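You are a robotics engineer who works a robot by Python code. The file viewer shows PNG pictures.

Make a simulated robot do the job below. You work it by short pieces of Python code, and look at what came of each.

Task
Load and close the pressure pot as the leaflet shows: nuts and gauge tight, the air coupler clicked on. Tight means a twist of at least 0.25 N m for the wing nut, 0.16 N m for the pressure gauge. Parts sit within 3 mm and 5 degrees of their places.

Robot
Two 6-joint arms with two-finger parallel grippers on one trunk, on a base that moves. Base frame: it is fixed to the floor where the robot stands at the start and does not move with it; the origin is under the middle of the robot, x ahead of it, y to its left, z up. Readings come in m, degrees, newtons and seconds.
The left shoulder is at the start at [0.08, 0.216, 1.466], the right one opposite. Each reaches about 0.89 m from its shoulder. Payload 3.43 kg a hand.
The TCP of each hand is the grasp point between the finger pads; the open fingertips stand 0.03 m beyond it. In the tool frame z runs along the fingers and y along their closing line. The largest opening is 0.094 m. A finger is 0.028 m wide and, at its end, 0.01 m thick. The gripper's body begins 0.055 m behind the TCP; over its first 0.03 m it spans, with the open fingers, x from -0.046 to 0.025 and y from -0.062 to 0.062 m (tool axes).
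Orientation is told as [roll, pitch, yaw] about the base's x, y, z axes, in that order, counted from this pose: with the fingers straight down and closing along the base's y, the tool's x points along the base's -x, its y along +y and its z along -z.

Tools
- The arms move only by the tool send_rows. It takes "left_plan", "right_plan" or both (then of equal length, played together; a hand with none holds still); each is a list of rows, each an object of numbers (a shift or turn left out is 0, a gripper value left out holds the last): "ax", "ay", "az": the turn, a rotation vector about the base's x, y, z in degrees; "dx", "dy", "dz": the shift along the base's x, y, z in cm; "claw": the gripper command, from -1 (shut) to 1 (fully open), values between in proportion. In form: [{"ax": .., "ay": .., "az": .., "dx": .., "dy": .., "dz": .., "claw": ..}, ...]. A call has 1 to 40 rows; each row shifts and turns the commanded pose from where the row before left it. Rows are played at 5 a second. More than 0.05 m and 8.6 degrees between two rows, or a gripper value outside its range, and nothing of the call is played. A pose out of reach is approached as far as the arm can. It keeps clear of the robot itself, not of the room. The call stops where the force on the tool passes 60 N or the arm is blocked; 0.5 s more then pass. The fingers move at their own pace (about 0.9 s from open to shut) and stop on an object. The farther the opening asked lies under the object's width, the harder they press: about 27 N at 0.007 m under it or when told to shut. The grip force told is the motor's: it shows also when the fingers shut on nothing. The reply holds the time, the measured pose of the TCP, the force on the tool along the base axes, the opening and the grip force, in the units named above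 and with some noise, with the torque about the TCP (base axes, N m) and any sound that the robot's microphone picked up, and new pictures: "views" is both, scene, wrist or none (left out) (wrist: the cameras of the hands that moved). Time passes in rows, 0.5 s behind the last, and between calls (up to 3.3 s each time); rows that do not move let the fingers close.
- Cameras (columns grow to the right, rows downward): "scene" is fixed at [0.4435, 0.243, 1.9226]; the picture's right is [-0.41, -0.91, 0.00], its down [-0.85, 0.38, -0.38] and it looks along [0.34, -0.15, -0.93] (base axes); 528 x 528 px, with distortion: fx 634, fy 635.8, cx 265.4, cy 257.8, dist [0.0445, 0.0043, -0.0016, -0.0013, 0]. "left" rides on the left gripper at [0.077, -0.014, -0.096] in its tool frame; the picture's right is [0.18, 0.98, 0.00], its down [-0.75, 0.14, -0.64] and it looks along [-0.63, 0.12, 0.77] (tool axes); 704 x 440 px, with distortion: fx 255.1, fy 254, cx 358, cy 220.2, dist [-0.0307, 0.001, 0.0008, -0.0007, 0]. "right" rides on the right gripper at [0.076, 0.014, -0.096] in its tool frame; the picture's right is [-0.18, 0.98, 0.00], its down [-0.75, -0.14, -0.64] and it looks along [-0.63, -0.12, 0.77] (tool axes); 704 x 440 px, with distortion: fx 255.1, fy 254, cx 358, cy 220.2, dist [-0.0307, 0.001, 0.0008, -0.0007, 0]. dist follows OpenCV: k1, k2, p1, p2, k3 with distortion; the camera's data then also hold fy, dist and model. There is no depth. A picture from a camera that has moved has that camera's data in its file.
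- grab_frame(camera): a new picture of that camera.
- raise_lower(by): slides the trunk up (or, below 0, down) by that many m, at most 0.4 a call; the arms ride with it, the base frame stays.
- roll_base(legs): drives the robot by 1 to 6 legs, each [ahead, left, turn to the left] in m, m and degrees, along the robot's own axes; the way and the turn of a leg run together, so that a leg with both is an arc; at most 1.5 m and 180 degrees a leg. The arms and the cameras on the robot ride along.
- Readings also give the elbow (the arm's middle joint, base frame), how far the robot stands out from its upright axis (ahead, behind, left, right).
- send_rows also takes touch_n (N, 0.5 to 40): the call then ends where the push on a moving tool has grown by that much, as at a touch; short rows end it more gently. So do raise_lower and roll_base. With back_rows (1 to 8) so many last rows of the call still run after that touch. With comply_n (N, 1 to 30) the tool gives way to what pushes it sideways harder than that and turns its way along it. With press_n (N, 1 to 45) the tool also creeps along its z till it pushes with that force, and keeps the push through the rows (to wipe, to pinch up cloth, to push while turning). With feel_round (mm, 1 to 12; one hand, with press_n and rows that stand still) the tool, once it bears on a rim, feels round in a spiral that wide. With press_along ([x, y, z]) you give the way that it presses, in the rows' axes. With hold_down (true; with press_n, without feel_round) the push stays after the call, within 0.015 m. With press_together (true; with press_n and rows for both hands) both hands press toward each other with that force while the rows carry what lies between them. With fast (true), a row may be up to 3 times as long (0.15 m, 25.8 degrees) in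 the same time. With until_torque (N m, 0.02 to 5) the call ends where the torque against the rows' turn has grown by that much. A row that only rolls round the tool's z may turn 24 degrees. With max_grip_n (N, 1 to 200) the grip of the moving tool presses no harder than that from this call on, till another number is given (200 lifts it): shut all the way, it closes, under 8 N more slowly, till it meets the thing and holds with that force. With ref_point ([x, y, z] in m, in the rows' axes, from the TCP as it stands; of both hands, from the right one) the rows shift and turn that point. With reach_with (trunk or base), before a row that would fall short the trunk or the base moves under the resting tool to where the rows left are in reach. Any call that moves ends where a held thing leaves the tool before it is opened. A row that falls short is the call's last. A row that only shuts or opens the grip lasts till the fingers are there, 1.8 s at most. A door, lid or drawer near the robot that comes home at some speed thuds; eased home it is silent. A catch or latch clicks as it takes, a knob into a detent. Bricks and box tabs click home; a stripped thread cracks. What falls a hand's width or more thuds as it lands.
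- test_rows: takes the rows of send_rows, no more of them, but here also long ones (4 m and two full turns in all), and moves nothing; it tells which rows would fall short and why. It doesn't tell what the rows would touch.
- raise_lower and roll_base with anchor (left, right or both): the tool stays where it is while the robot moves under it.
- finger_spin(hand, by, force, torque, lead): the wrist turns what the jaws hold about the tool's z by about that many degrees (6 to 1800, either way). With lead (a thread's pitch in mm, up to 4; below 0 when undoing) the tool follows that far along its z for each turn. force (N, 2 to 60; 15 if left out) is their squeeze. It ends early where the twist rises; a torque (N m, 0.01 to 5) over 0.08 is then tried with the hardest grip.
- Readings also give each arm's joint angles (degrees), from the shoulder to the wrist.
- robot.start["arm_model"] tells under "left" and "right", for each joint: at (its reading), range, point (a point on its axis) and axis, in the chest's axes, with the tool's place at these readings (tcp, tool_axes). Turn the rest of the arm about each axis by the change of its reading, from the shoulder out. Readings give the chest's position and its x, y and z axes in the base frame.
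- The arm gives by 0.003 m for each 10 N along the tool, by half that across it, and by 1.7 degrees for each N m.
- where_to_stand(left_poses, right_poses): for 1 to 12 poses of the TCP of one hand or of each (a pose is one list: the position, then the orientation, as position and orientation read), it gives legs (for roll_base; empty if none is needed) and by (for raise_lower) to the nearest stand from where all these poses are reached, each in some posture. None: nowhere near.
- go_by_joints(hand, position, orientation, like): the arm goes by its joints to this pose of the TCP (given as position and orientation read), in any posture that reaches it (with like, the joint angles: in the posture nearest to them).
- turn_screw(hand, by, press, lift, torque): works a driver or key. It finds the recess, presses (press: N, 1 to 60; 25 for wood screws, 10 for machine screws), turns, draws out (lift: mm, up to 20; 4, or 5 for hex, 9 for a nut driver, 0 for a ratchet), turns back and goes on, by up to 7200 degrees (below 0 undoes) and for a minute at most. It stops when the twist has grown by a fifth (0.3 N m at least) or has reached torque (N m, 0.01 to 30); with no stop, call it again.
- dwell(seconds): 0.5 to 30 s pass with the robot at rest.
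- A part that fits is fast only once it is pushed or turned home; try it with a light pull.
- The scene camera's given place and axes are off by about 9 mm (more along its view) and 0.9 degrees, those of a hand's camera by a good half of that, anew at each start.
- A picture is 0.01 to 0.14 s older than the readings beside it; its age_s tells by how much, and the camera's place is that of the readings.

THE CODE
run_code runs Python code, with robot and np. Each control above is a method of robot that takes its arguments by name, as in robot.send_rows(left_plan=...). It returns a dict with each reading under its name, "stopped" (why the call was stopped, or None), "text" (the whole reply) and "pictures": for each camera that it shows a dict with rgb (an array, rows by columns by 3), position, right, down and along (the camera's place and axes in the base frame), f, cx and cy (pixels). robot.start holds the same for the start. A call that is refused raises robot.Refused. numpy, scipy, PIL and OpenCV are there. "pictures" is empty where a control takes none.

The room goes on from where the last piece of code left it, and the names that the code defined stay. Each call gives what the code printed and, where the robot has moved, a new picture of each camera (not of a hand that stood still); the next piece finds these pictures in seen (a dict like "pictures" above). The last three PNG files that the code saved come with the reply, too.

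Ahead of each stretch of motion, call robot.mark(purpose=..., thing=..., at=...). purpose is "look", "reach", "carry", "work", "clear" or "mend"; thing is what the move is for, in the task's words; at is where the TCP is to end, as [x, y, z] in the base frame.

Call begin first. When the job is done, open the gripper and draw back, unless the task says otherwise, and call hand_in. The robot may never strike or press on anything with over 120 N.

Request:
begin()

```text
The code runs in /workdir/runs/start0.
t: 0.0
left_position: [0.459, 0.2587, 0.9994]
left_orientation: [-0.1, 0.0, -0.1]
left_ft_force: [0.6, 0.5, 0.6]
left_wrist_torque: [0.0, 0.01, 0.0]
left_grip_width: 0.0942
left_finger_force: 0.2
left_joint angles: [6.6, 6.4, 0.0, 107.7, 0.0, -114.0, -6.7]
left_elbow: [0.1562, 0.2252, 1.1091]
right_position: [0.5178, -0.1403, 0.9998]
right_orientation: [0.1, -0.1, 0.0]
right_ft_force: [0.7, 0.1, -0.3]
right_wrist_torque: [0.0, 0.0, 0.03]
right_grip_width: 0.0938
right_finger_force: 0.1
right_joint angles: [-9.7, 15.7, 0.0, 95.2, 0.0, -110.8, 9.7]
right_elbow: [0.2101, -0.1907, 1.126]
trunk travel left (down, up): [-0.797, 0.043]
robot x, y, heading: [-0.0042, 0.0007, 0.1]
stands out: [0.563, 0.332, 0.322, 0.304]
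chest position: [0.0004, -0.001, 1.4644]
chest axes: [[1.0, 0.0, -0.0002], [0.0, 1.0, 0.0], [0.0002, 0.0, 1.0]]
at 0 s; pictures: scene, right, left
```

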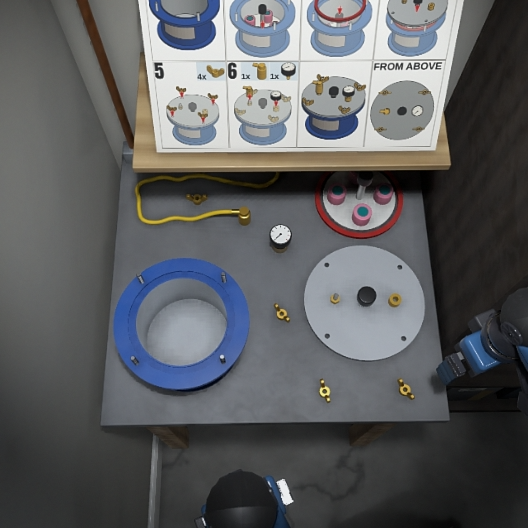

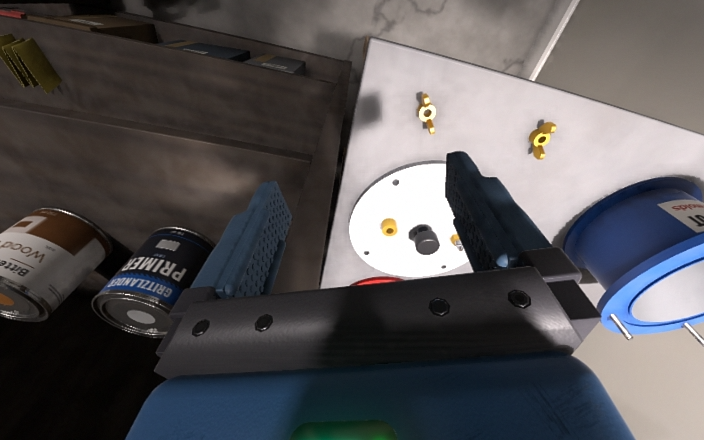

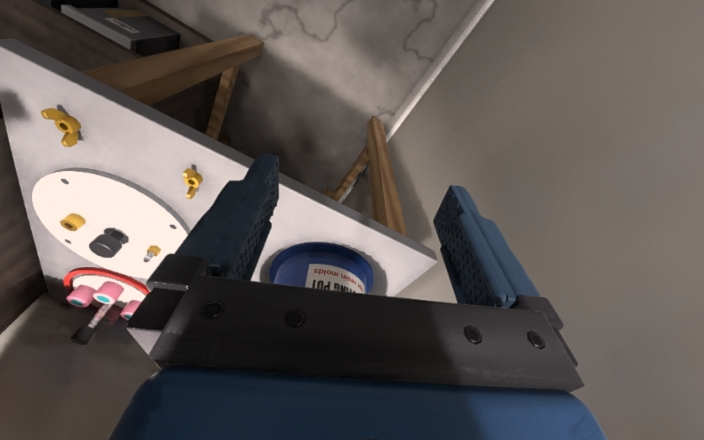

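```python
import numpy as np, cv2
from PIL import Image
st=robot.start
print(st.keys())
for k,v in st['pictures'].items():
    print(k,{a:(b if a!='rgb' else b.shape) for a,b in v.items()})
print(st['arm_model'])
def crop(img,x0,y0,x1,y1,s,name):
    im=Image.fromarray(img[y0:y1,x0:x1]).resize(((x1-x0)*s,(y1-y0)*s),Image.LANCZOS); im.save(name)
S=st['pictures']['scene']['rgb']
crop(S,130,0,470,170,4,'leaf.png')
crop(S,100,160,460,430,4,'table.png')
```

```text
dict_keys(['stopped', 'text', 't', 'left_position', 'left_orientation', 'left_ft_force', 'left_wrist_torque', 'left_grip_width', 'left_finger_force', 'left_joint angles', 'left_elbow', 'right_position', 'right_orientation', 'right_ft_force', 'right_wrist_torque', 'right_grip_width', 'right_finger_force', 'right_joint angles', 'right_elbow', 'trunk travel left (down, up)', 'robot x, y, heading', 'stands out', 'chest position', 'chest axes', 'pictures', 'arm_model'])
scene {'position': array([0.4435, 0.243 , 1.9226]), 'right': array([-0.408, -0.913,  0.   ]), 'down': array([-0.846 ,  0.3781, -0.376 ]), 'along': array([ 0.3433, -0.1534, -0.9266]), 'f': 634.0, 'cx': 265.4, 'cy': 257.8, 'fy': 635.8, 'dist': array([ 0.0445,  0.0043, -0.0016, -0.0013,  0.    ]), 'model': 'radial', 'age_s': 0.033, 'rgb': (528, 528, 3)}
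right {'position': array([ 0.4409, -0.1273,  1.0956]), 'right': array([ 1.839e-01,  9.829e-01, -5.000e-04]), 'down': array([ 0.753 , -0.1405,  0.6429]), 'along': array([ 0.6318, -0.1186, -0.766 ]), 'f': 255.1, 'cx': 358.0, 'cy': 220.2, 'fy': 254.0, 'dist': array([-0.0307,  0.001 ,  0.0008, -0.0007,  0.    ]), 'model': 'radial', 'age_s': 0.018, 'rgb': (440, 704, 3)}
left {'position': array([0.3838, 0.2462, 1.0963]), 'right': array([-0.1834,  0.9831,  0.0026]), 'down': array([0.7536, 0.1388, 0.6425]), 'along': array([ 0.6312,  0.1199, -0.7663]), 'f': 255.1, 'cx': 358.0, 'cy': 220.2, 'fy': 254.0, 'dist': array([-0.0307,  0.001 ,  0.0008, -0.0007,  0.    ]), 'model': 'radial', 'age_s': 0.023, 'rgb': (440, 704, 3)}
{'left': {'at': [6.63, 6.38, 0.0, 107.65, -0.02, -114.02, -6.69], 'range': [[-107.0, 107.0], [-66.0, 124.0], [0.0, 0.0], [2.0, 147.0], [-164.0, 164.0], [-115.0, 115.0], [-172.0, 172.0]], 'point': [[0.0797, 0.2156, 0.1021], [0.0797, 0.2156, 0.0002], [0.0917, 0.217, -0.1078], [0.1563, 0.2245, -0.3558], [0.2635, 0.237, -0.3482], [0.4594, 0.2597, -0.2602], [0.4594, 0.2598, -0.3302]], 'axis': [[-0.0002, 0.0, 1.0], [0.1155, -0.9933, 0.0], [0.0, 0.0, 0.0], [0.1155, -0.9933, 0.0], [-0.9071, -0.1055, -0.4075], [0.1156, -0.9933, -0.0003], [-0.0004, -0.0004, 1.0]], 'slides': [False, False, False, False, False, False, False], 'tcp': [0.4594, 0.2598, -0.4652], 'tool_axes': [[-1.0, 0.0008, -0.0004], [0.0008, 1.0, 0.0004], [0.0004, 0.0004, -1.0]]}, 'right': {'at': [-9.74, 15.69, 0.0, 95.15, 0.0, -110.84, 9.74], 'range': [[-107.0, 107.0], [-66.0, 124.0], [0.0, 0.0], [2.0, 147.0], [-164.0, 164.0], [-115.0, 115.0], [-172.0, 172.0]], 'point': [[0.0797, -0.2157, 0.1021], [0.0797, -0.2157, 0.0002], [0.1087, -0.2107, -0.1044], [0.2115, -0.193, -0.3387], [0.3181, -0.1748, -0.3371], [0.5169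, -0.1406, -0.2602], [0.517, -0.1406, -0.3302]], 'axis': [[0.0002, 0.0, -1.0], [0.1692, -0.9856, 0.0], [0.0, 0.0, 0.0], [0.1692, -0.9856, 0.0], [0.921, 0.1581, 0.356], [0.1692, -0.9856, 0.0001], [0.0003, 0.0, -1.0]], 'slides': [False, False, False, False, False, False, False], 'tcp': [0.517, -0.1406, -0.4652], 'tool_axes': [[-1.0, 0.0, -0.0003], [0.0, 1.0, 0.0], [0.0003, 0.0, -1.0]]}}
at 0 s; pictures: leaf.png, table.png
```

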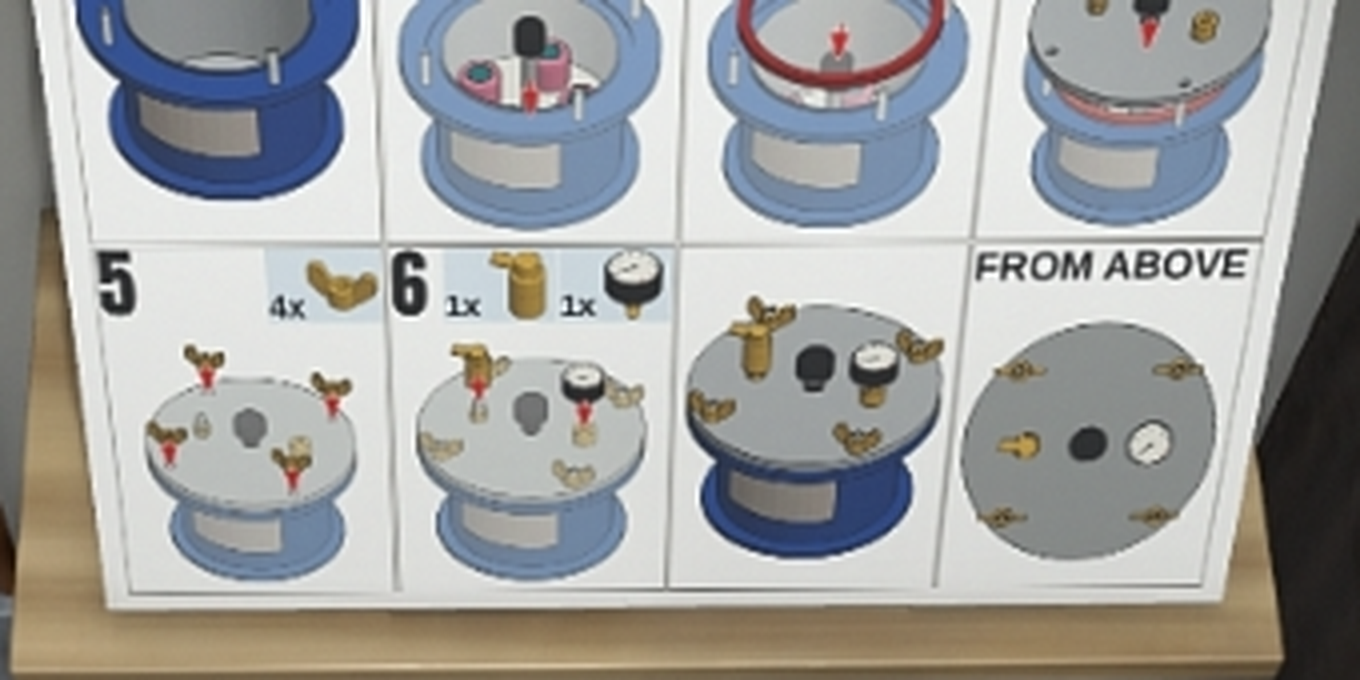

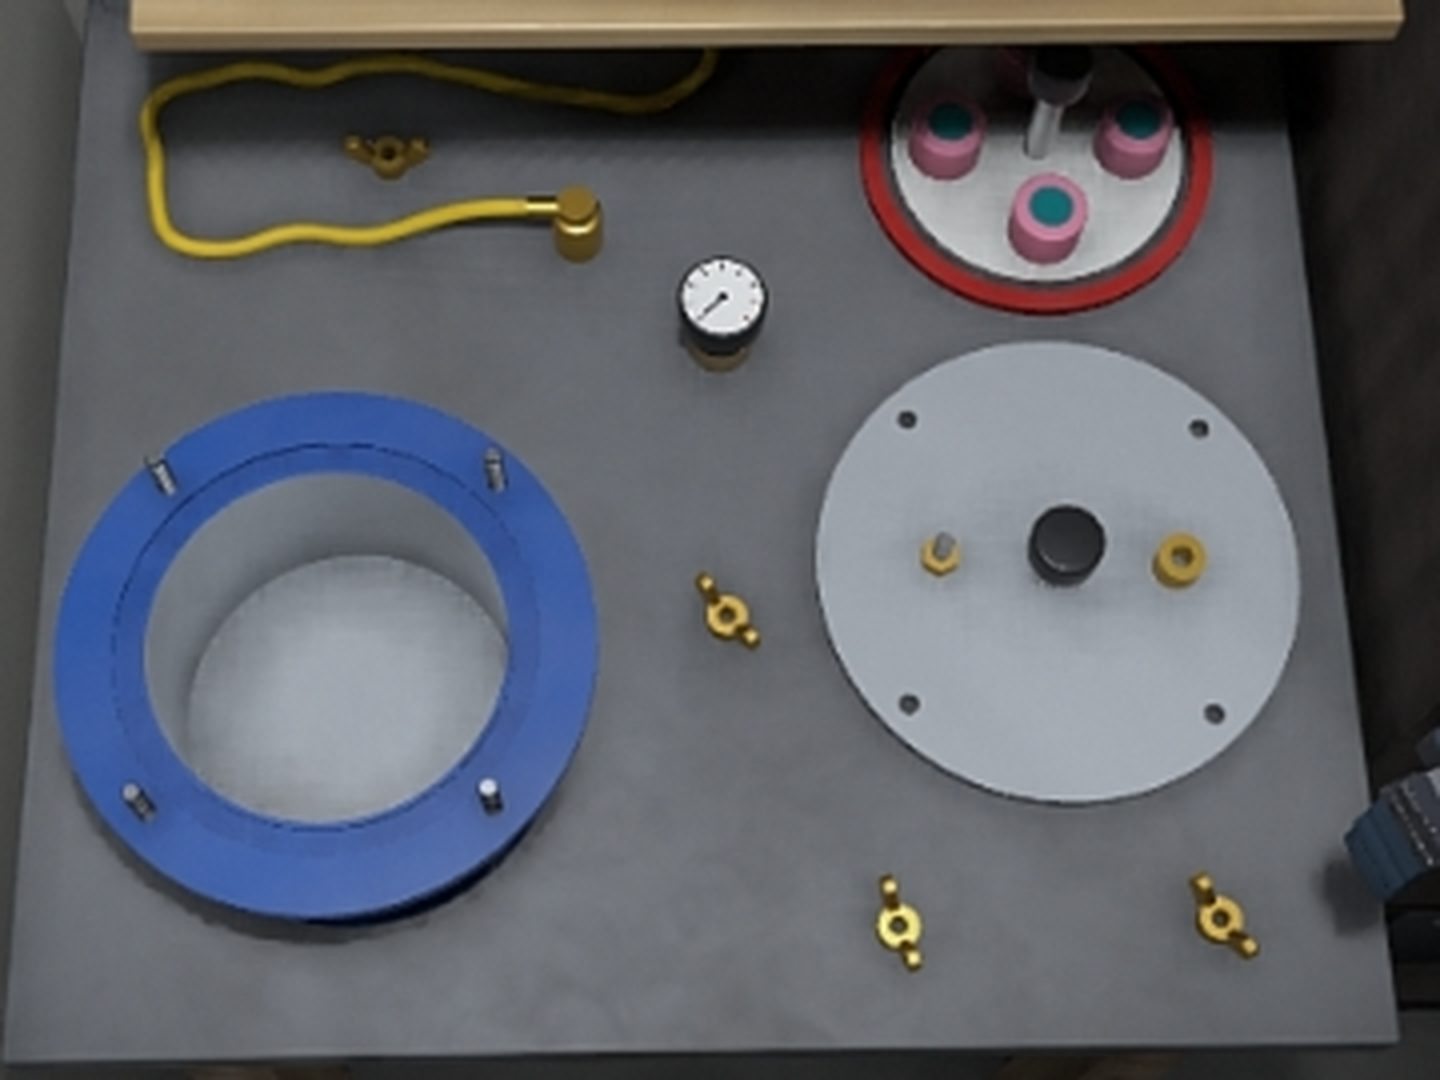

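```python
from scipy.spatial.transform import Rotation as Rot
from scipy.optimize import least_squares
def Kof(c): return np.array([[c['f'],0,c['cx']],[0,c['fy'],c['cy']],[0,0,1.]])
def Rof(c): return np.array([c['right'],c['down'],c['along']],float)
def ray(c,u,v):
    p=cv2.undistortPointsIter(np.array([[[u,v]]],float),Kof(c),np.array(c['dist'],float),None,None,(3,50,1e-9))[0,0]
    d=Rof(c).T@np.array([p[0],p[1],1.]); return d/np.linalg.norm(d)
def proj(c,P):
    P=np.atleast_2d(np.array(P,float)); q=(P-c['position'])@Rof(c).T
    return cv2.projectPoints(q,np.zeros(3),np.zeros(3),Kof(c),np.array(c['dist'],float))[0][:,0]
def onz(c,u,v,z):
    d=ray(c,u,v); return c['position']+d*(z-c['position'][2])/d[2]
def tri(obs):
    A=np.zeros((3,3));b=np.zeros(3)
    for c,u,v in obs:
        d=ray(c,u,v);M=np.eye(3)-np.outer(d,d);A+=M;b+=M@c['position']
    P=np.linalg.solve(A,b)
    return P,[np.round(proj(c,P)[0]-[u,v],1) for c,u,v in obs]
def avg(cam,n=6):
    L=[robot.grab_frame(camera=cam)['pictures'][cam] for i in range(n)]
    c=dict(L[-1]); c['rgb']=np.mean([l['rgb'].astype(float) for l in L],0).round().astype(np.uint8)
    for k in ['position','right','down','along']: c[k]=np.mean([l[k] for l in L],0)
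    return c
S0=avg('scene',10);R0=avg('right',8);L0=avg('left',8)
print(robot.grab_frame(camera='scene')['text'])
print(R0['position'],L0['position'])
crop(R0['rgb'],320,20,704,360,4,'r.png')
crop(L0['rgb'],0,20,450,360,3,'l.png')
crop(S0['rgb'],0,0,528,528,2,'s.png')
```

```text
taken
[ 0.4409 -0.1273  1.0956] [0.3838 0.2462 1.0963]
at 0 s; pictures: r.png, l.png, s.png
```

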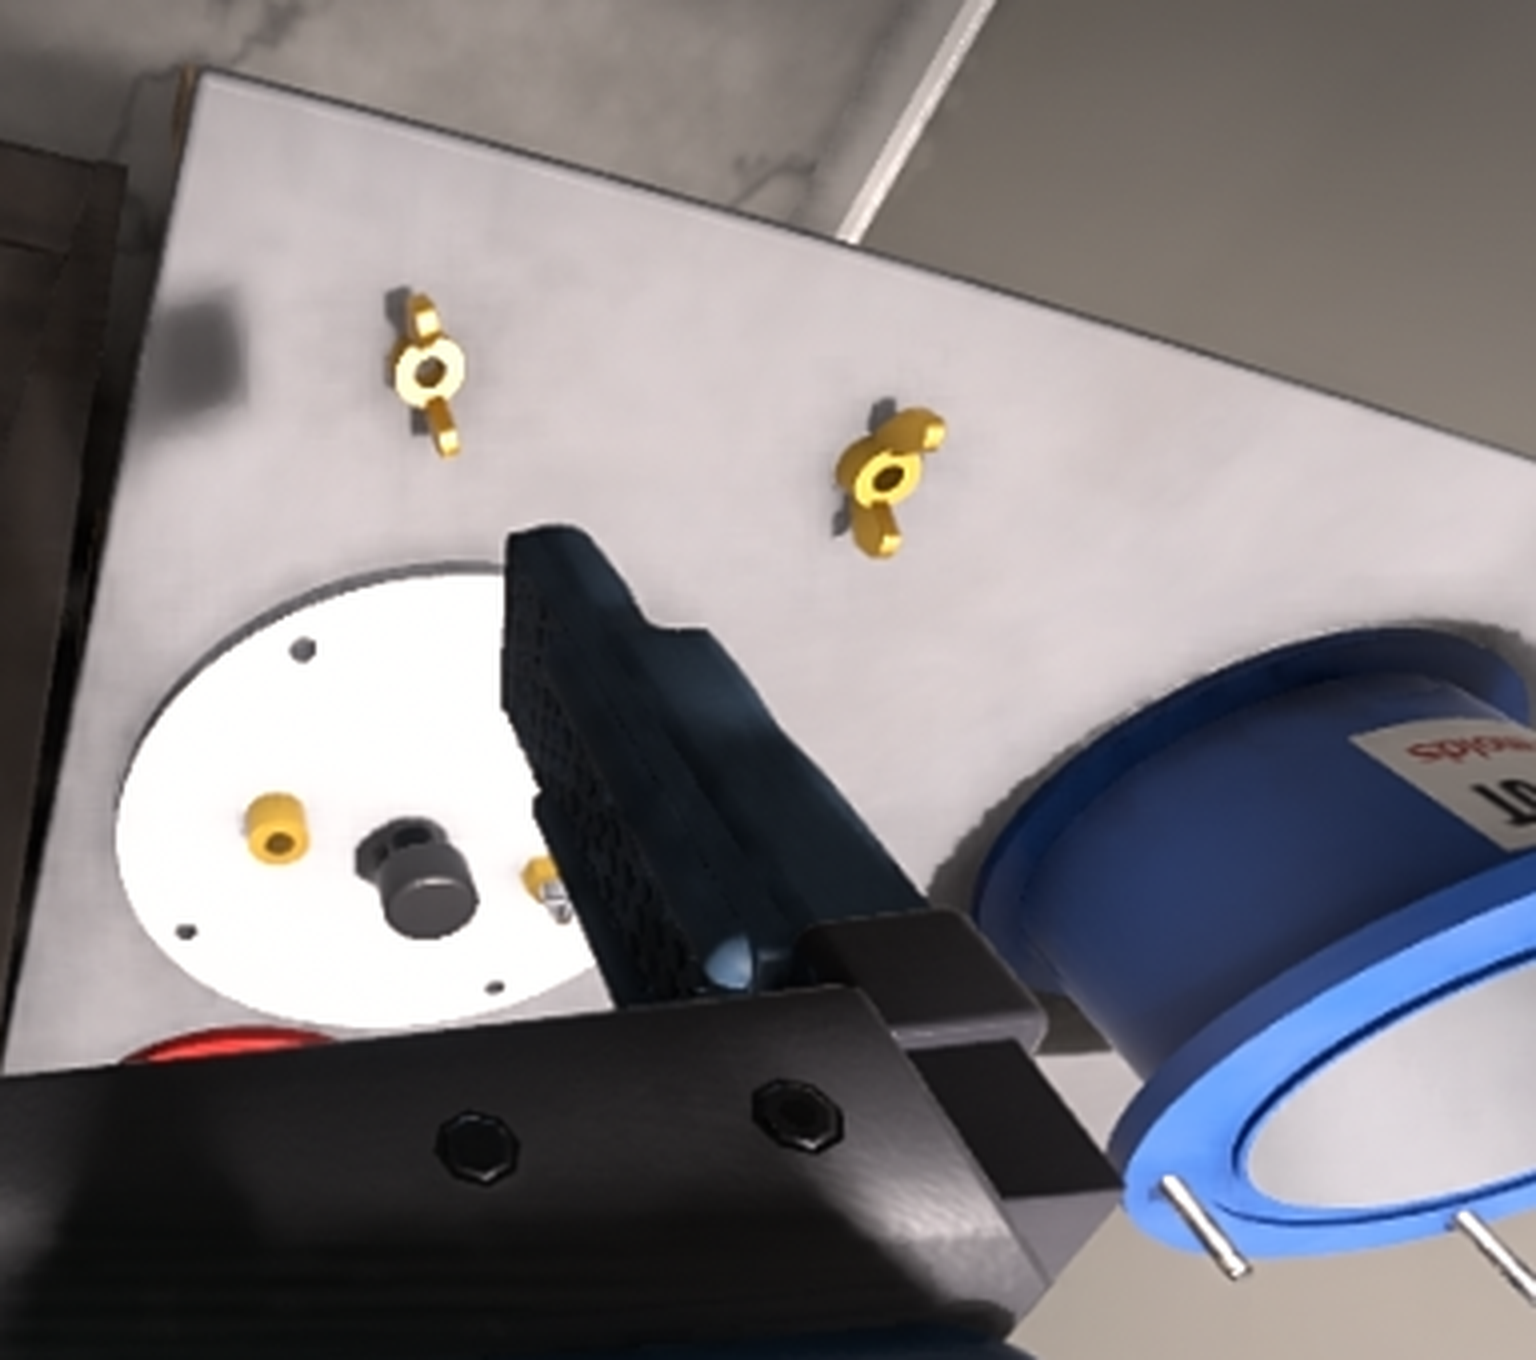

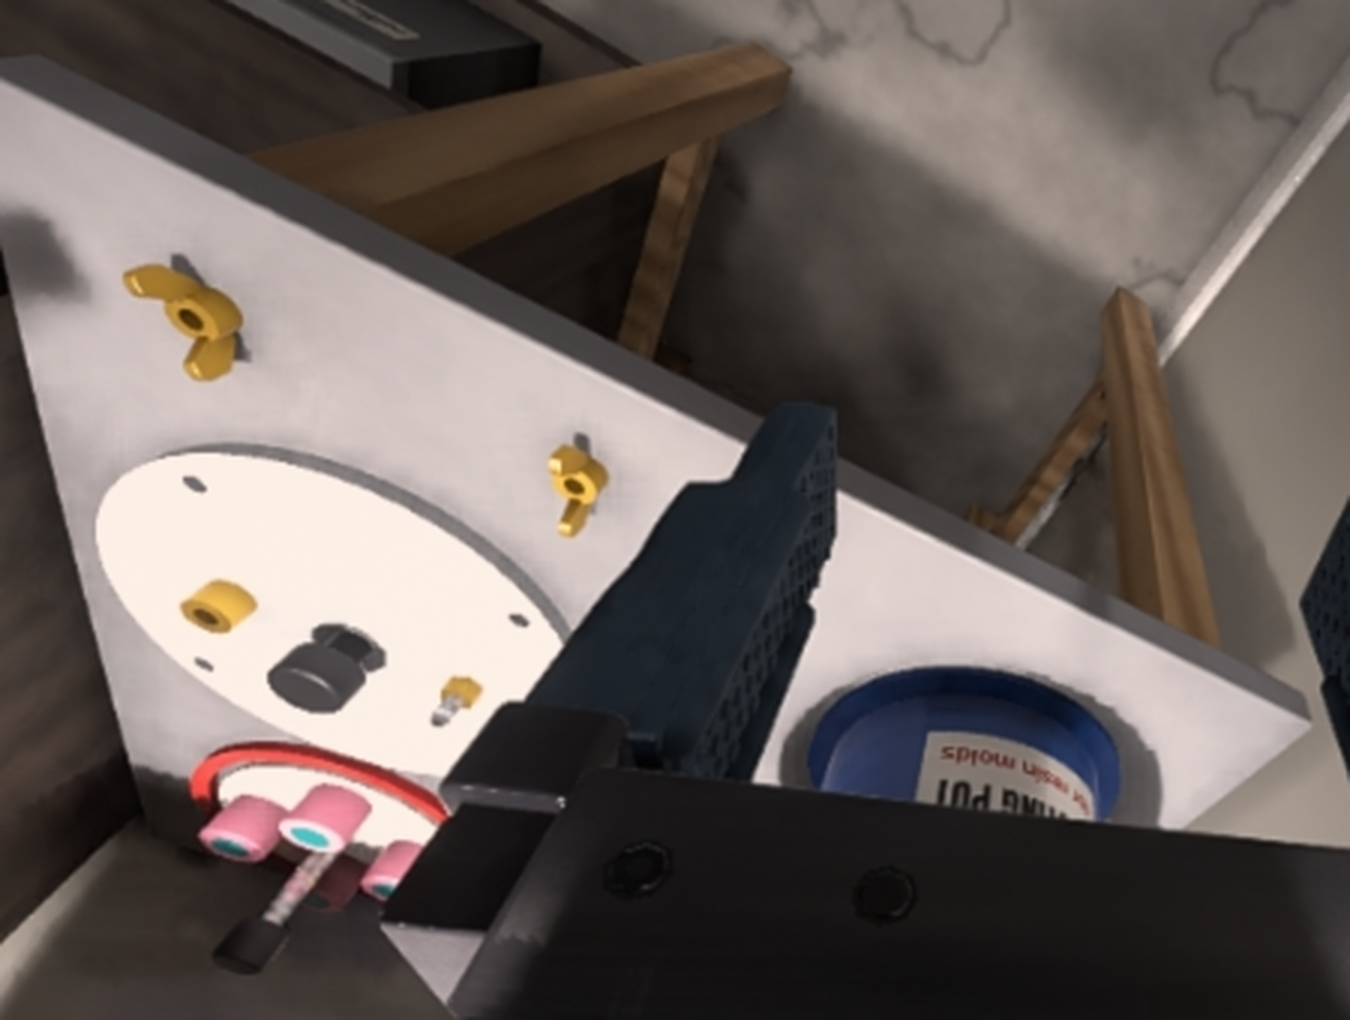

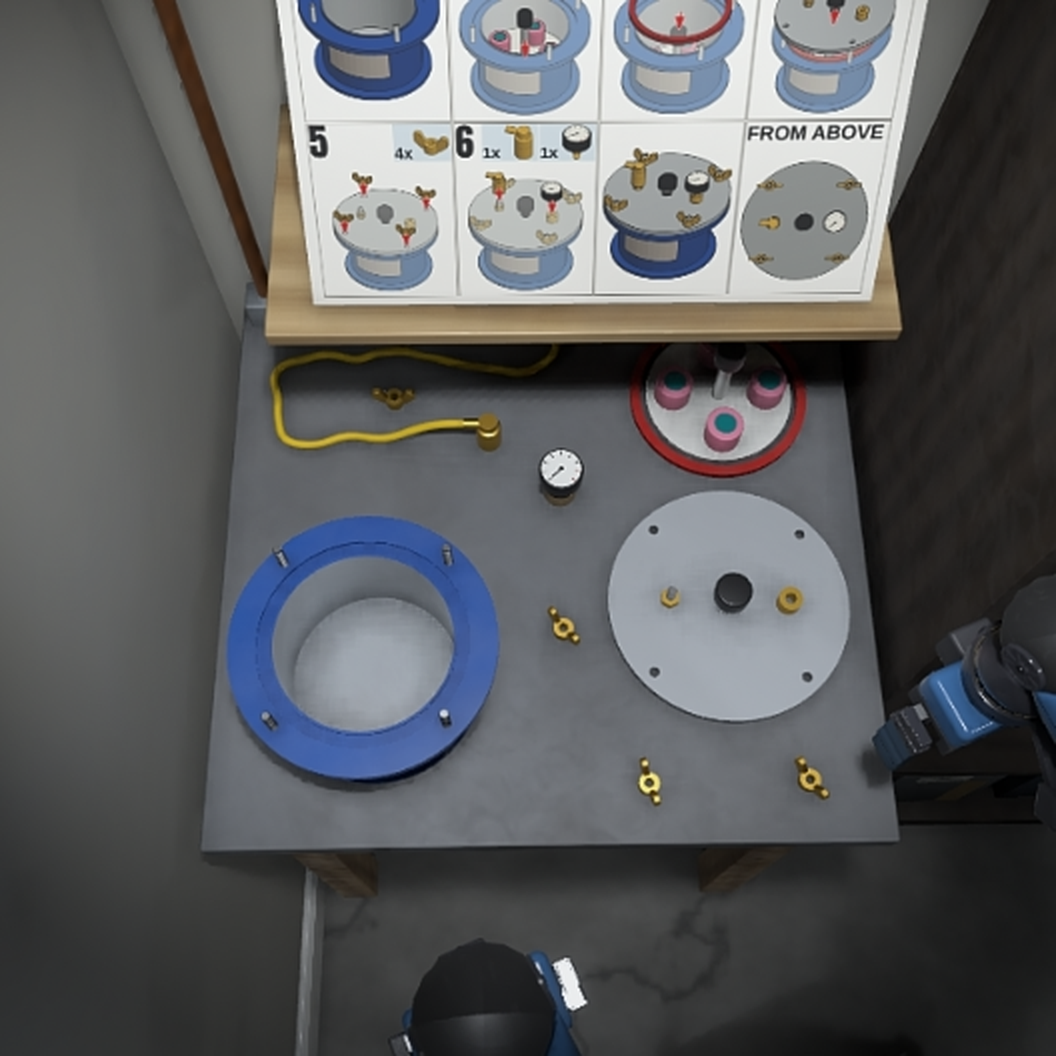

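```python
def cv(x0,y0,s): return lambda X,Y:(x0+(X+.5)/s-.5,y0+(Y+.5)/s-.5)
s_=cv(100,160,4); r_=cv(320,20,4); l_=cv(0,20,3)
pts={'nutA':[(1221,918),(430,371),(190,319)],
'nutB':[(899,926),(888,477),(574,485)],
'hFR':[(1214,714),(302,649),(195,484)],
'hBR':[(1199,428),(186,931),(204,664)],
'hBL':[(907,419),(494,987),None],
'hFL':[(909,704),None,(519,620)],
'knob':[(1067,540),(431,908),(309,686)],
'boss':[(1182,555),(279,843),(205,615)],
'plug':[(945,540),(560,912),(440,718)],
'cFR':[(1398,1041),(203,70),None],
'cFL':[(5,1062),None,(1310,722)],
'studBR':[(493,456),(1240,1272),None],
'studBRb':[(497,485),(1168,1184),None],
'moldF':[(1051,205),None,(309,836)],
'moldR':[(1138,120),None,(230,847)],
}
OBS0={}
for k,(a,b,c) in pts.items():
    o=[]
    if a:o.append((S0,*s_(*a)))
    if b:o.append((R0,*r_(*b)))
    if c:o.append((L0,*l_(*c)))
    OBS0[k]=o
    P,e=tri(o);print(k,P.round(4),e)
```

```text
nutA [ 0.5364 -0.0662  0.8117] [array([ 0.6, -3.7]), array([ 3.4, -2.9]), array([-0.3, -2.7])]
nutB [0.5899 0.0648 0.8112] [array([ 0., -3.]), array([ 2.9, -2.5]), array([-0.1, -1.7])]
hFR [ 0.618  -0.1074  0.8109] [array([ 0.4, -3.6]), array([ 3.5, -2.3]), array([-2. , -2.5])]
hBR [ 0.7408 -0.1654  0.8131] [array([-0.1, -2.9]), array([ 3. , -1.5]), array([-3.2, -2. ])]
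hBL [ 0.7979 -0.0437  0.8138] [array([ 1.3, -1.9]), array([ 1.9, -1.7])]
hFL [0.6719 0.0227 0.8189] [array([-1.1, -0.2]), array([-1.5, -0.7])]
knob [ 0.7097 -0.0745  0.8442] [array([-0. , -3.2]), array([ 3. , -2.7]), array([-2.6, -1.2])]
boss [ 0.6855 -0.1239  0.8278] [array([ 0.2, -3. ]), array([ 3., -2.]), array([-2.5, -1.8])]
plug [ 0.7339 -0.0261  0.8343] [array([-0.3, -2.7]), array([ 2.6, -1.4]), array([-1.9, -1.8])]
cFR [ 0.4597 -0.1179  0.7753] [array([-0.8, -2.3]), array([ 0.1, -4.8])]
cFL [0.6907 0.4416 0.8034] [array([-0.5,  0.6]), array([-0.6,  0.1])]
studBR [0.8078 0.1549 0.9541] [array([ 0.8, -2. ]), array([ 2.2, -1.8])]
studBRb [0.8076 0.1549 0.9231] [array([ 0.9, -2.5]), array([ 2.6, -2.2])]
moldF [ 0.8581 -0.1397  0.8423] [array([-1.8, -0.4]), array([-2.2, -0.7])]
moldR [ 0.8817 -0.1978  0.8427] [array([-2.2, -0.5]), array([-2.7, -0.9])]
at 0 s; pictures: none, as the robot has not moved
```

```python
def gam(img,g=0.55): return (255*(img/255.)**g).astype(np.uint8)
crop(gam(S0['rgb']),60,0,240,240,5,'a.png')
crop(gam(S0['rgb']),348,0,528,260,5,'b.png')
crop(gam(R0['rgb']),0,0,704,440,2,'c.png')
```

```text
at 0 s; pictures: a.png, b.png, c.png
```

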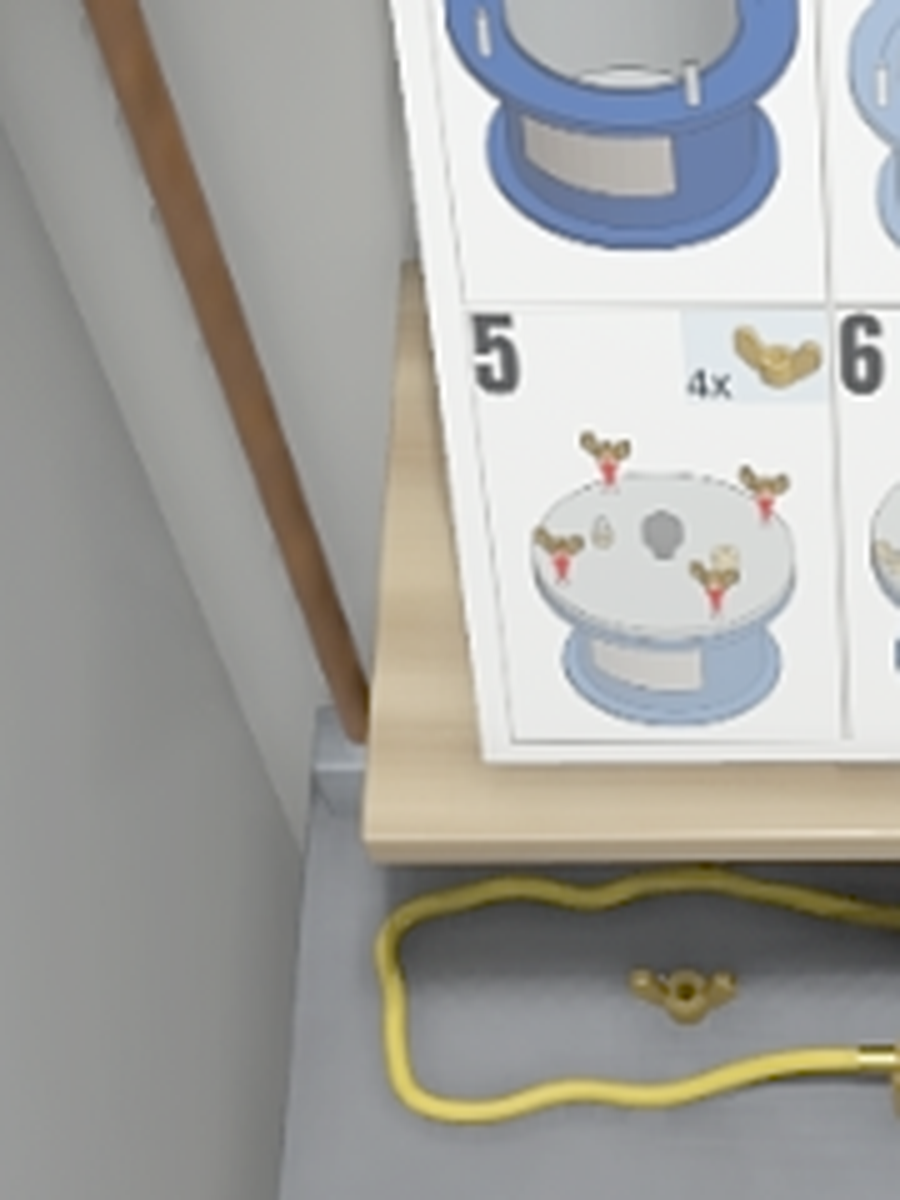

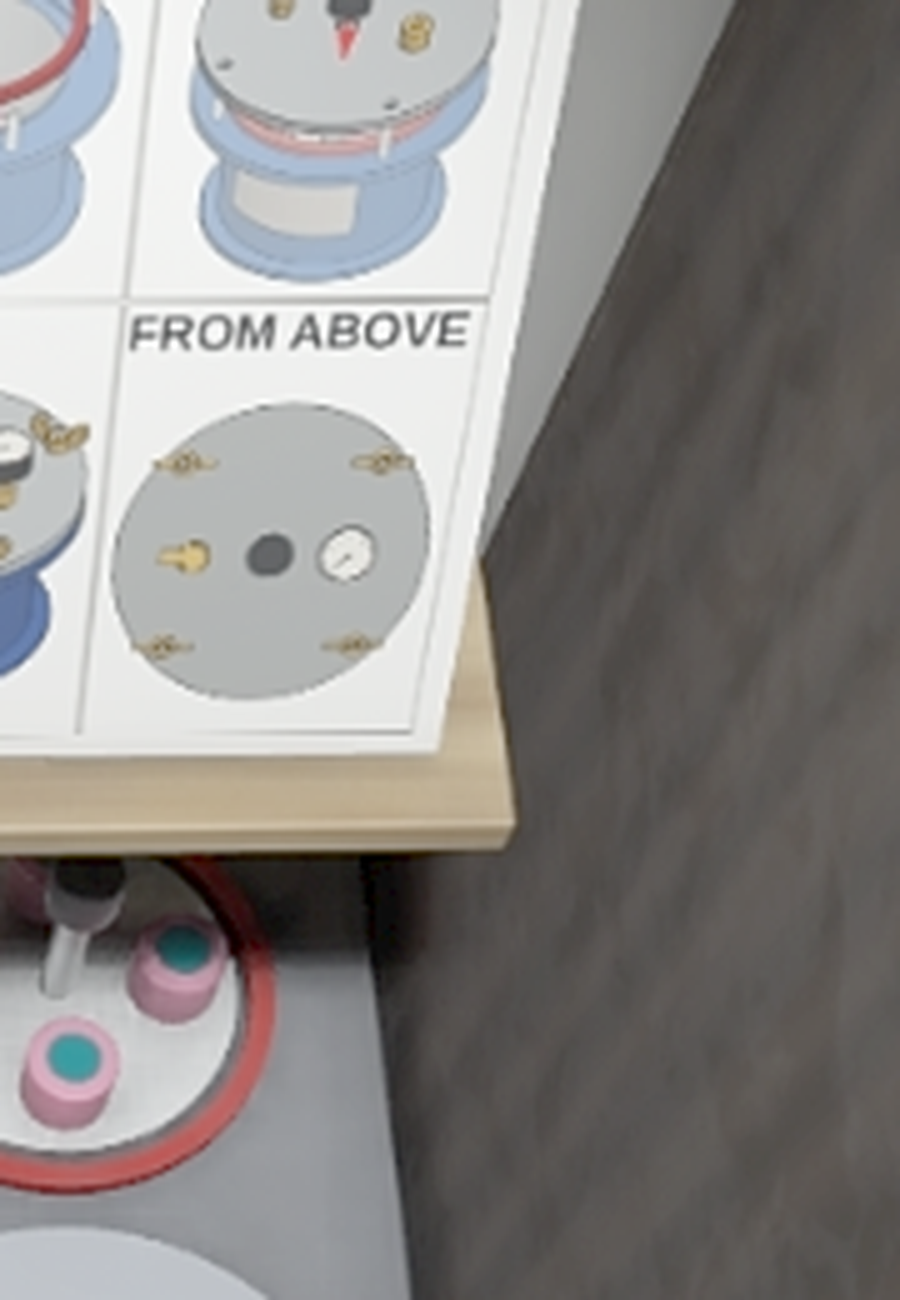

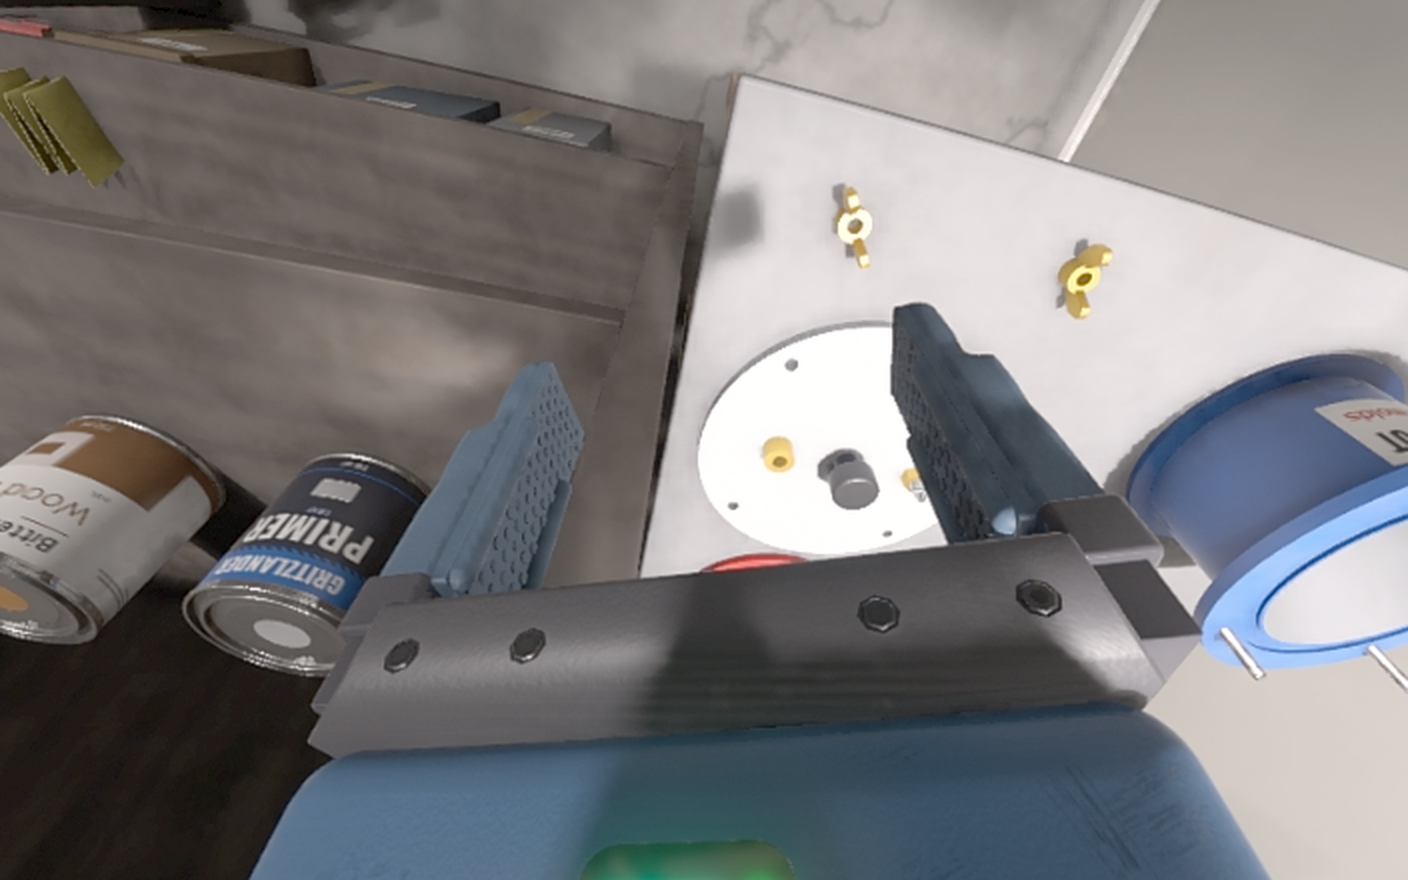

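```python
for c,n in ((S0,'scene'),(R0,'right'),(L0,'left')): c['name']=n
CAL={'scene':np.zeros(6),'right':np.zeros(6),'left':np.zeros(6)}
def cal(c,x=None):
    x=CAL[c['name']] if x is None else x
    R=Rof(c); U,_,Vt=np.linalg.svd(R); R=U@Vt
    R2=Rot.from_rotvec(x[3:]).as_matrix().T@R
    d=dict(c); d['position']=c['position']+R.T@x[:3]; d['right'],d['down'],d['along']=R2
    return d
SIG={'scene':np.r_[.005,.005,.009,np.radians([.55]*3)],'right':np.r_[.003,.003,.005,np.radians([.32]*3)],'left':np.r_[.003,.003,.005,np.radians([.32]*3)]}
names=list(OBS0)
def res(x):
    C={'scene':x[:6],'right':x[6:12],'left':x[12:18]};r=[C[k]/SIG[k] for k in C]
    P=dict(zip(names,x[18:].reshape(-1,3)))
    for k in names:
        for c,u,v in OBS0[k]: r.append((proj(cal(c,C[c['name']]),P[k])[0]-[u,v])/.4)
    r.append(np.array([P['hFR'][2]-P['hBR'][2],P['hFR'][2]-P['hBL'][2],P['hFR'][2]-P['hFL'][2],P['nutA'][2]-P['nutB'][2],P['cFR'][2]-P['cFL'][2],P['moldF'][2]-P['moldR'][2]])/.0003)
    return np.concatenate(r)
x0=np.r_[np.zeros(18),np.concatenate([tri(OBS0[k])[0] for k in names])]
s=least_squares(res,x0,loss='soft_l1',x_scale=0.01)
for i,k in enumerate(['scene','right','left']): CAL[k]=s.x[6*i:6*i+6]; print(k,(CAL[k][:3]*1000).round(1),np.degrees(CAL[k][3:]).round(2))
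P0=dict(zip(names,s.x[18:].reshape(-1,3)))
for k in names: print(k,P0[k].round(4),tri([(cal(c),u,v) for c,u,v in OBS0[k]])[1])
d=P0['cFL']-P0['cFR'];TH=np.arctan2(-d[0],d[1]);print(np.degrees(TH),np.linalg.norm(d))
EX=np.array([np.cos(TH),np.sin(TH),0]);EY=np.array([-np.sin(TH),np.cos(TH),0]);O=(P0['cFL']+P0['cFR'])/2;ZT=O[2];O[2]=0
def T(P): P=np.array(P,float)-O; return np.array([P@EX,P@EY,P[...,2]]).T
def B(p): return O+p[0]*EX+p[1]*EY+np.array([0,0,p[2]])
Sc=cal(S0);Rc=cal(R0);Lc=cal(L0)
print('robot',T([0,0,0]),'L',T(st['left_position']),'R',T(st['right_position']))
a_=cv(60,0,5);b_=cv(348,0,5);c_=cv(0,0,2)
print('table back left',T(onz(Sc,*a_(312,815),ZT)), 'back right',T(onz(Lc,*l_(142,812),ZT)))
print('wall floor left',T(onz(Sc,*c_(322,900),0)),T(onz(Sc,*c_(322,1040),0)),T(onz(Rc,*c_(1058,158),0)),T(onz(Rc,*c_(1145,0),0)))
print('unit floor',T(onz(Sc,*c_(900,825),0)),T(onz(Sc,*c_(1030,823),0)),T(onz(Rc,*c_(702,122),0)))
for z in [1.0,1.05,1.1,1.15,1.2,1.25]:
    print(z,'shelf FL',T(onz(Sc,*a_(362,838),z)).round(3),'BL',T(onz(Sc,*a_(402,262),z)).round(3),'FR',T(onz(Sc,*b_(516,824),z)).round(3))
for k,p,z in [('rack',(1037,155),ZT+.005),('coupler',(579,243),ZT),('gauge',(718,345),ZT),('nutC',(727,616),ZT+.012),('nutD',(388,153),ZT+.012),('pot',(327,645),0.92)]: print(k,T(onz(Sc,*s_(*p),z)).round(3))
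for k in names: print(k,T(P0[k]).round(4))
```

```text
scene [ 0.6 -3.3 -5.8] [ 0.16 -0.08 -0.58]
right [ 2.3 -0.9 -1. ] [ 0.01  0.06 -0.06]
left [-1.7 -0.6  0.7] [ 0.05 -0.27  0.09]
nutA [ 0.5371 -0.0676  0.8141] [array([ 0.1, -0.1]), array([ 0.1, -0. ]), array([ 0. , -0.1])]
nutB [0.5897 0.0631 0.8141] [array([ 0., -0.]), array([ 0. , -0.1]), array([0. , 0.1])]
hFR [ 0.6194 -0.109   0.8119] [array([ 0.1, -0.2]), array([0.2, 0.1]), array([-0. , -0.3])]
hBR [ 0.7444 -0.1679  0.8119] [array([-0.,  0.]), array([-0. ,  0.2]), array([ 0. , -0.1])]
hBL [ 0.8035 -0.0432  0.8119] [array([-0. ,  0.1]), array([-0.1,  0.1])]
hFL [0.6785 0.0157 0.8119] [array([-0.1, -0. ]), array([-0.1, -0.1])]
knob [ 0.7116 -0.0759  0.8442] [array([-0. , -0.1]), array([-0.1, -0.8]), array([-0.2,  0.7])]
boss [ 0.6877 -0.1257  0.8278] [array([0.1, 0.2]), array([-0.2, -0. ]), array([0.2, 0.3])]
plug [ 0.7352 -0.0271  0.8351] [array([-0.2,  0.3]), array([-0.3,  0.4]), array([ 0. , -0.1])]
cFR [ 0.4611 -0.1166  0.7993] [array([0., 0.]), array([-0. ,  0.1])]
cFL [0.6938 0.4404 0.7993] [array([-0.1,  0.1]), array([-0.1,  0. ])]
studBR [0.8103 0.1565 0.9549] [array([-0.1,  0.1]), array([-0.2,  0.1])]
studBRb [0.8103 0.1563 0.9237] [array([ 0.1, -0.4]), array([ 0.4, -0.3])]
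moldF [ 0.8667 -0.1475  0.838 ] [array([0.1, 0. ]), array([0.1, 0. ])]
moldR [ 0.8912 -0.2067  0.838 ] [array([-0.1, -0. ]), array([-0.1, -0. ])]
-22.66803297198849 0.6036318031971611
robot [-0.47046908 -0.37191206  0.        ] L [-0.14662606  0.0436988   0.9994    ] R [ 0.06140295 -0.30181875  0.9998    ]
table back left [0.52095272 0.30240443 0.79929417] back right [ 0.51238621 -0.30477505  0.79929417]
wall floor left [0.0362544  0.31964172 0.        ] [-0.150071    0.30971984  0.        ] [0.03683341 0.37318523 0.        ] [-0.21294388  0.37231106  0.        ]
unit floor [ 0.13108007 -0.53588158  0.        ] [ 0.1323201 -0.7283841  0.       ] [ 0.13070634 -0.31339023  0.        ]
1.0 shelf FL [0.392 0.235 1.   ] BL [0.629 0.235 1.   ] FR [ 0.39  -0.299  1.   ]
1.05 shelf FL [0.363 0.224 1.05 ] BL [0.587 0.224 1.05 ] FR [ 0.361 -0.282  1.05 ]
1.1 shelf FL [0.333 0.213 1.1  ] BL [0.545 0.212 1.1  ] FR [ 0.332 -0.264  1.1  ]
1.15 shelf FL [0.304 0.201 1.15 ] BL [0.503 0.201 1.15 ] FR [ 0.302 -0.247  1.15 ]
1.2 shelf FL [0.275 0.19  1.2  ] BL [0.461 0.19  1.2  ] FR [ 0.273 -0.23   1.2  ]
1.25 shelf FL [0.245 0.178 1.25 ] BL [0.419 0.178 1.25 ] FR [ 0.244 -0.212  1.25 ]
rack [ 0.431 -0.175  0.804]
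coupler [0.388 0.053 0.799]
gauge [ 0.332 -0.014  0.799]
nutC [ 0.192 -0.015  0.811]
nutD [0.432 0.147 0.811]
pot [0.148 0.154 0.92 ]
nutA [ 0.0512 -0.2273  0.8141]
nutB [ 0.0494 -0.0864  0.8141]
hFR [ 0.1431 -0.2338  0.8119]
hBR [ 0.2812 -0.24    0.8119]
hBL [ 0.2876 -0.1021  0.8119]
hFL [ 0.1495 -0.0959  0.8119]
knob [ 0.2154 -0.1677  0.8442]
boss [ 0.2126 -0.2228  0.8278]
plug [ 0.2184 -0.1136  0.8351]
cFR [-0.     -0.3018  0.7993]
cFL [-0.      0.3018  0.7993]
studBR [0.2169 0.0848 0.9549]
studBRb [0.217  0.0846 0.9237]
moldF [ 0.3862 -0.174   0.838 ]
moldR [ 0.4315 -0.2192  0.838 ]
at 0 s; pictures: none, as the robot has not moved
```

```python
R_DOWN=np.diag([-1.,1,-1])
def Rtool(o): return Rot.from_euler('xyz',o,degrees=True).as_matrix()@R_DOWN
def ori(R): return Rot.from_matrix(R@R_DOWN.T).as_euler('xyz',degrees=True)
pr=np.array(st['right_position']);Rr=Rtool(st['right_orientation'])
def ontoolx(c,p,R,u,v,x):
    o=R.T@(c['position']-p);d=R.T@ray(c,u,v);return o+d*(x-o[0])/d[0]
for nm,q,x in [('rail TL',(385,607),.025),('rail TR',(1072,534),.025),('rail BL',(308,743),.025),('rail BR',(1168,678),.025),('tipL',(527,364),.014),('tipL2',(552,364),.014),('tipR',(895,308),.014),('tipR2',(930,305),.014),('tipLb',(584,432),-.014),('tipRb',(891,393),-.014),('stepR',(993,356),.014),('stepR0',(963,352),.014),('blueL',(330,762),.03),('blueR',(1150,710),.03)]:
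    print(nm,ontoolx(Rc,pr,Rr,*c_(*q),x).round(4))
print('legs',T(onz(Lc,*l_(790,72),0)).round(3),T(onz(Lc,*l_(752,43),0)).round(3),T(onz(Lc,*l_(1120,287),0)).round(3),T(onz(Sc,*c_(703,892),0)).round(3),T(onz(Sc,*c_(375,895),0)).round(3))
# rack post
base=onz(Sc,*s_(1037,152),ZT+.004)
def onvert(c,u,v,P):
    d=ray(c,u,v);t=((P-c['position'])[:2]@d[:2])/(d[:2]@d[:2]);Q=c['position']+t*d;return Q[2],np.linalg.norm((Q-P)[:2])
print(T(base),'knob top',onvert(Lc,*l_(238,960),base),'knob bot',onvert(Lc,*l_(270,925),base),onvert(Sc,*s_(1057,82),base))
crop(gam(S0['rgb']),418,270,528,430,8,'a.png')
crop(gam(S0['rgb']),170,450,330,528,8,'b.png')
crop(gam(L0['rgb']),40,250,170,360,9,'c.png')
```

```text
rail TL [ 0.025  -0.0405 -0.0579]
rail TR [ 0.025   0.048  -0.0582]
rail BL [ 0.025  -0.0409 -0.0753]
rail BR [ 0.025   0.0481 -0.0752]
tipL [ 0.014  -0.0503  0.0266]
tipL2 [ 0.014  -0.0422  0.0242]
tipR [0.014  0.0496 0.024 ]
tipR2 [0.014  0.0578 0.0227]
tipLb [-0.014  -0.0441  0.0289]
tipRb [-0.014   0.0499  0.026 ]
stepR [ 0.014   0.0625 -0.0036]
stepR0 [ 0.014   0.0575 -0.0004]
blueL [ 0.03   -0.0317 -0.0791]
blueR [ 0.03    0.0422 -0.0795]
legs [ 0.048 -0.236  0.   ] [ 0.044 -0.284  0.   ] [0.043 0.241 0.   ] [ 0.039 -0.236  0.   ] [0.042 0.243 0.   ]
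[ 0.43289087 -0.17520918  0.80329417] knob top (np.float64(0.8979476910298622), np.float64(0.001222775816090107)) knob bot (np.float64(0.8751745421705114), np.float64(0.002886093138617604)) (np.float64(0.8737210447330723), np.float64(0.0003992000636503528))
at 0 s; pictures: a.png, b.png, c.png
```

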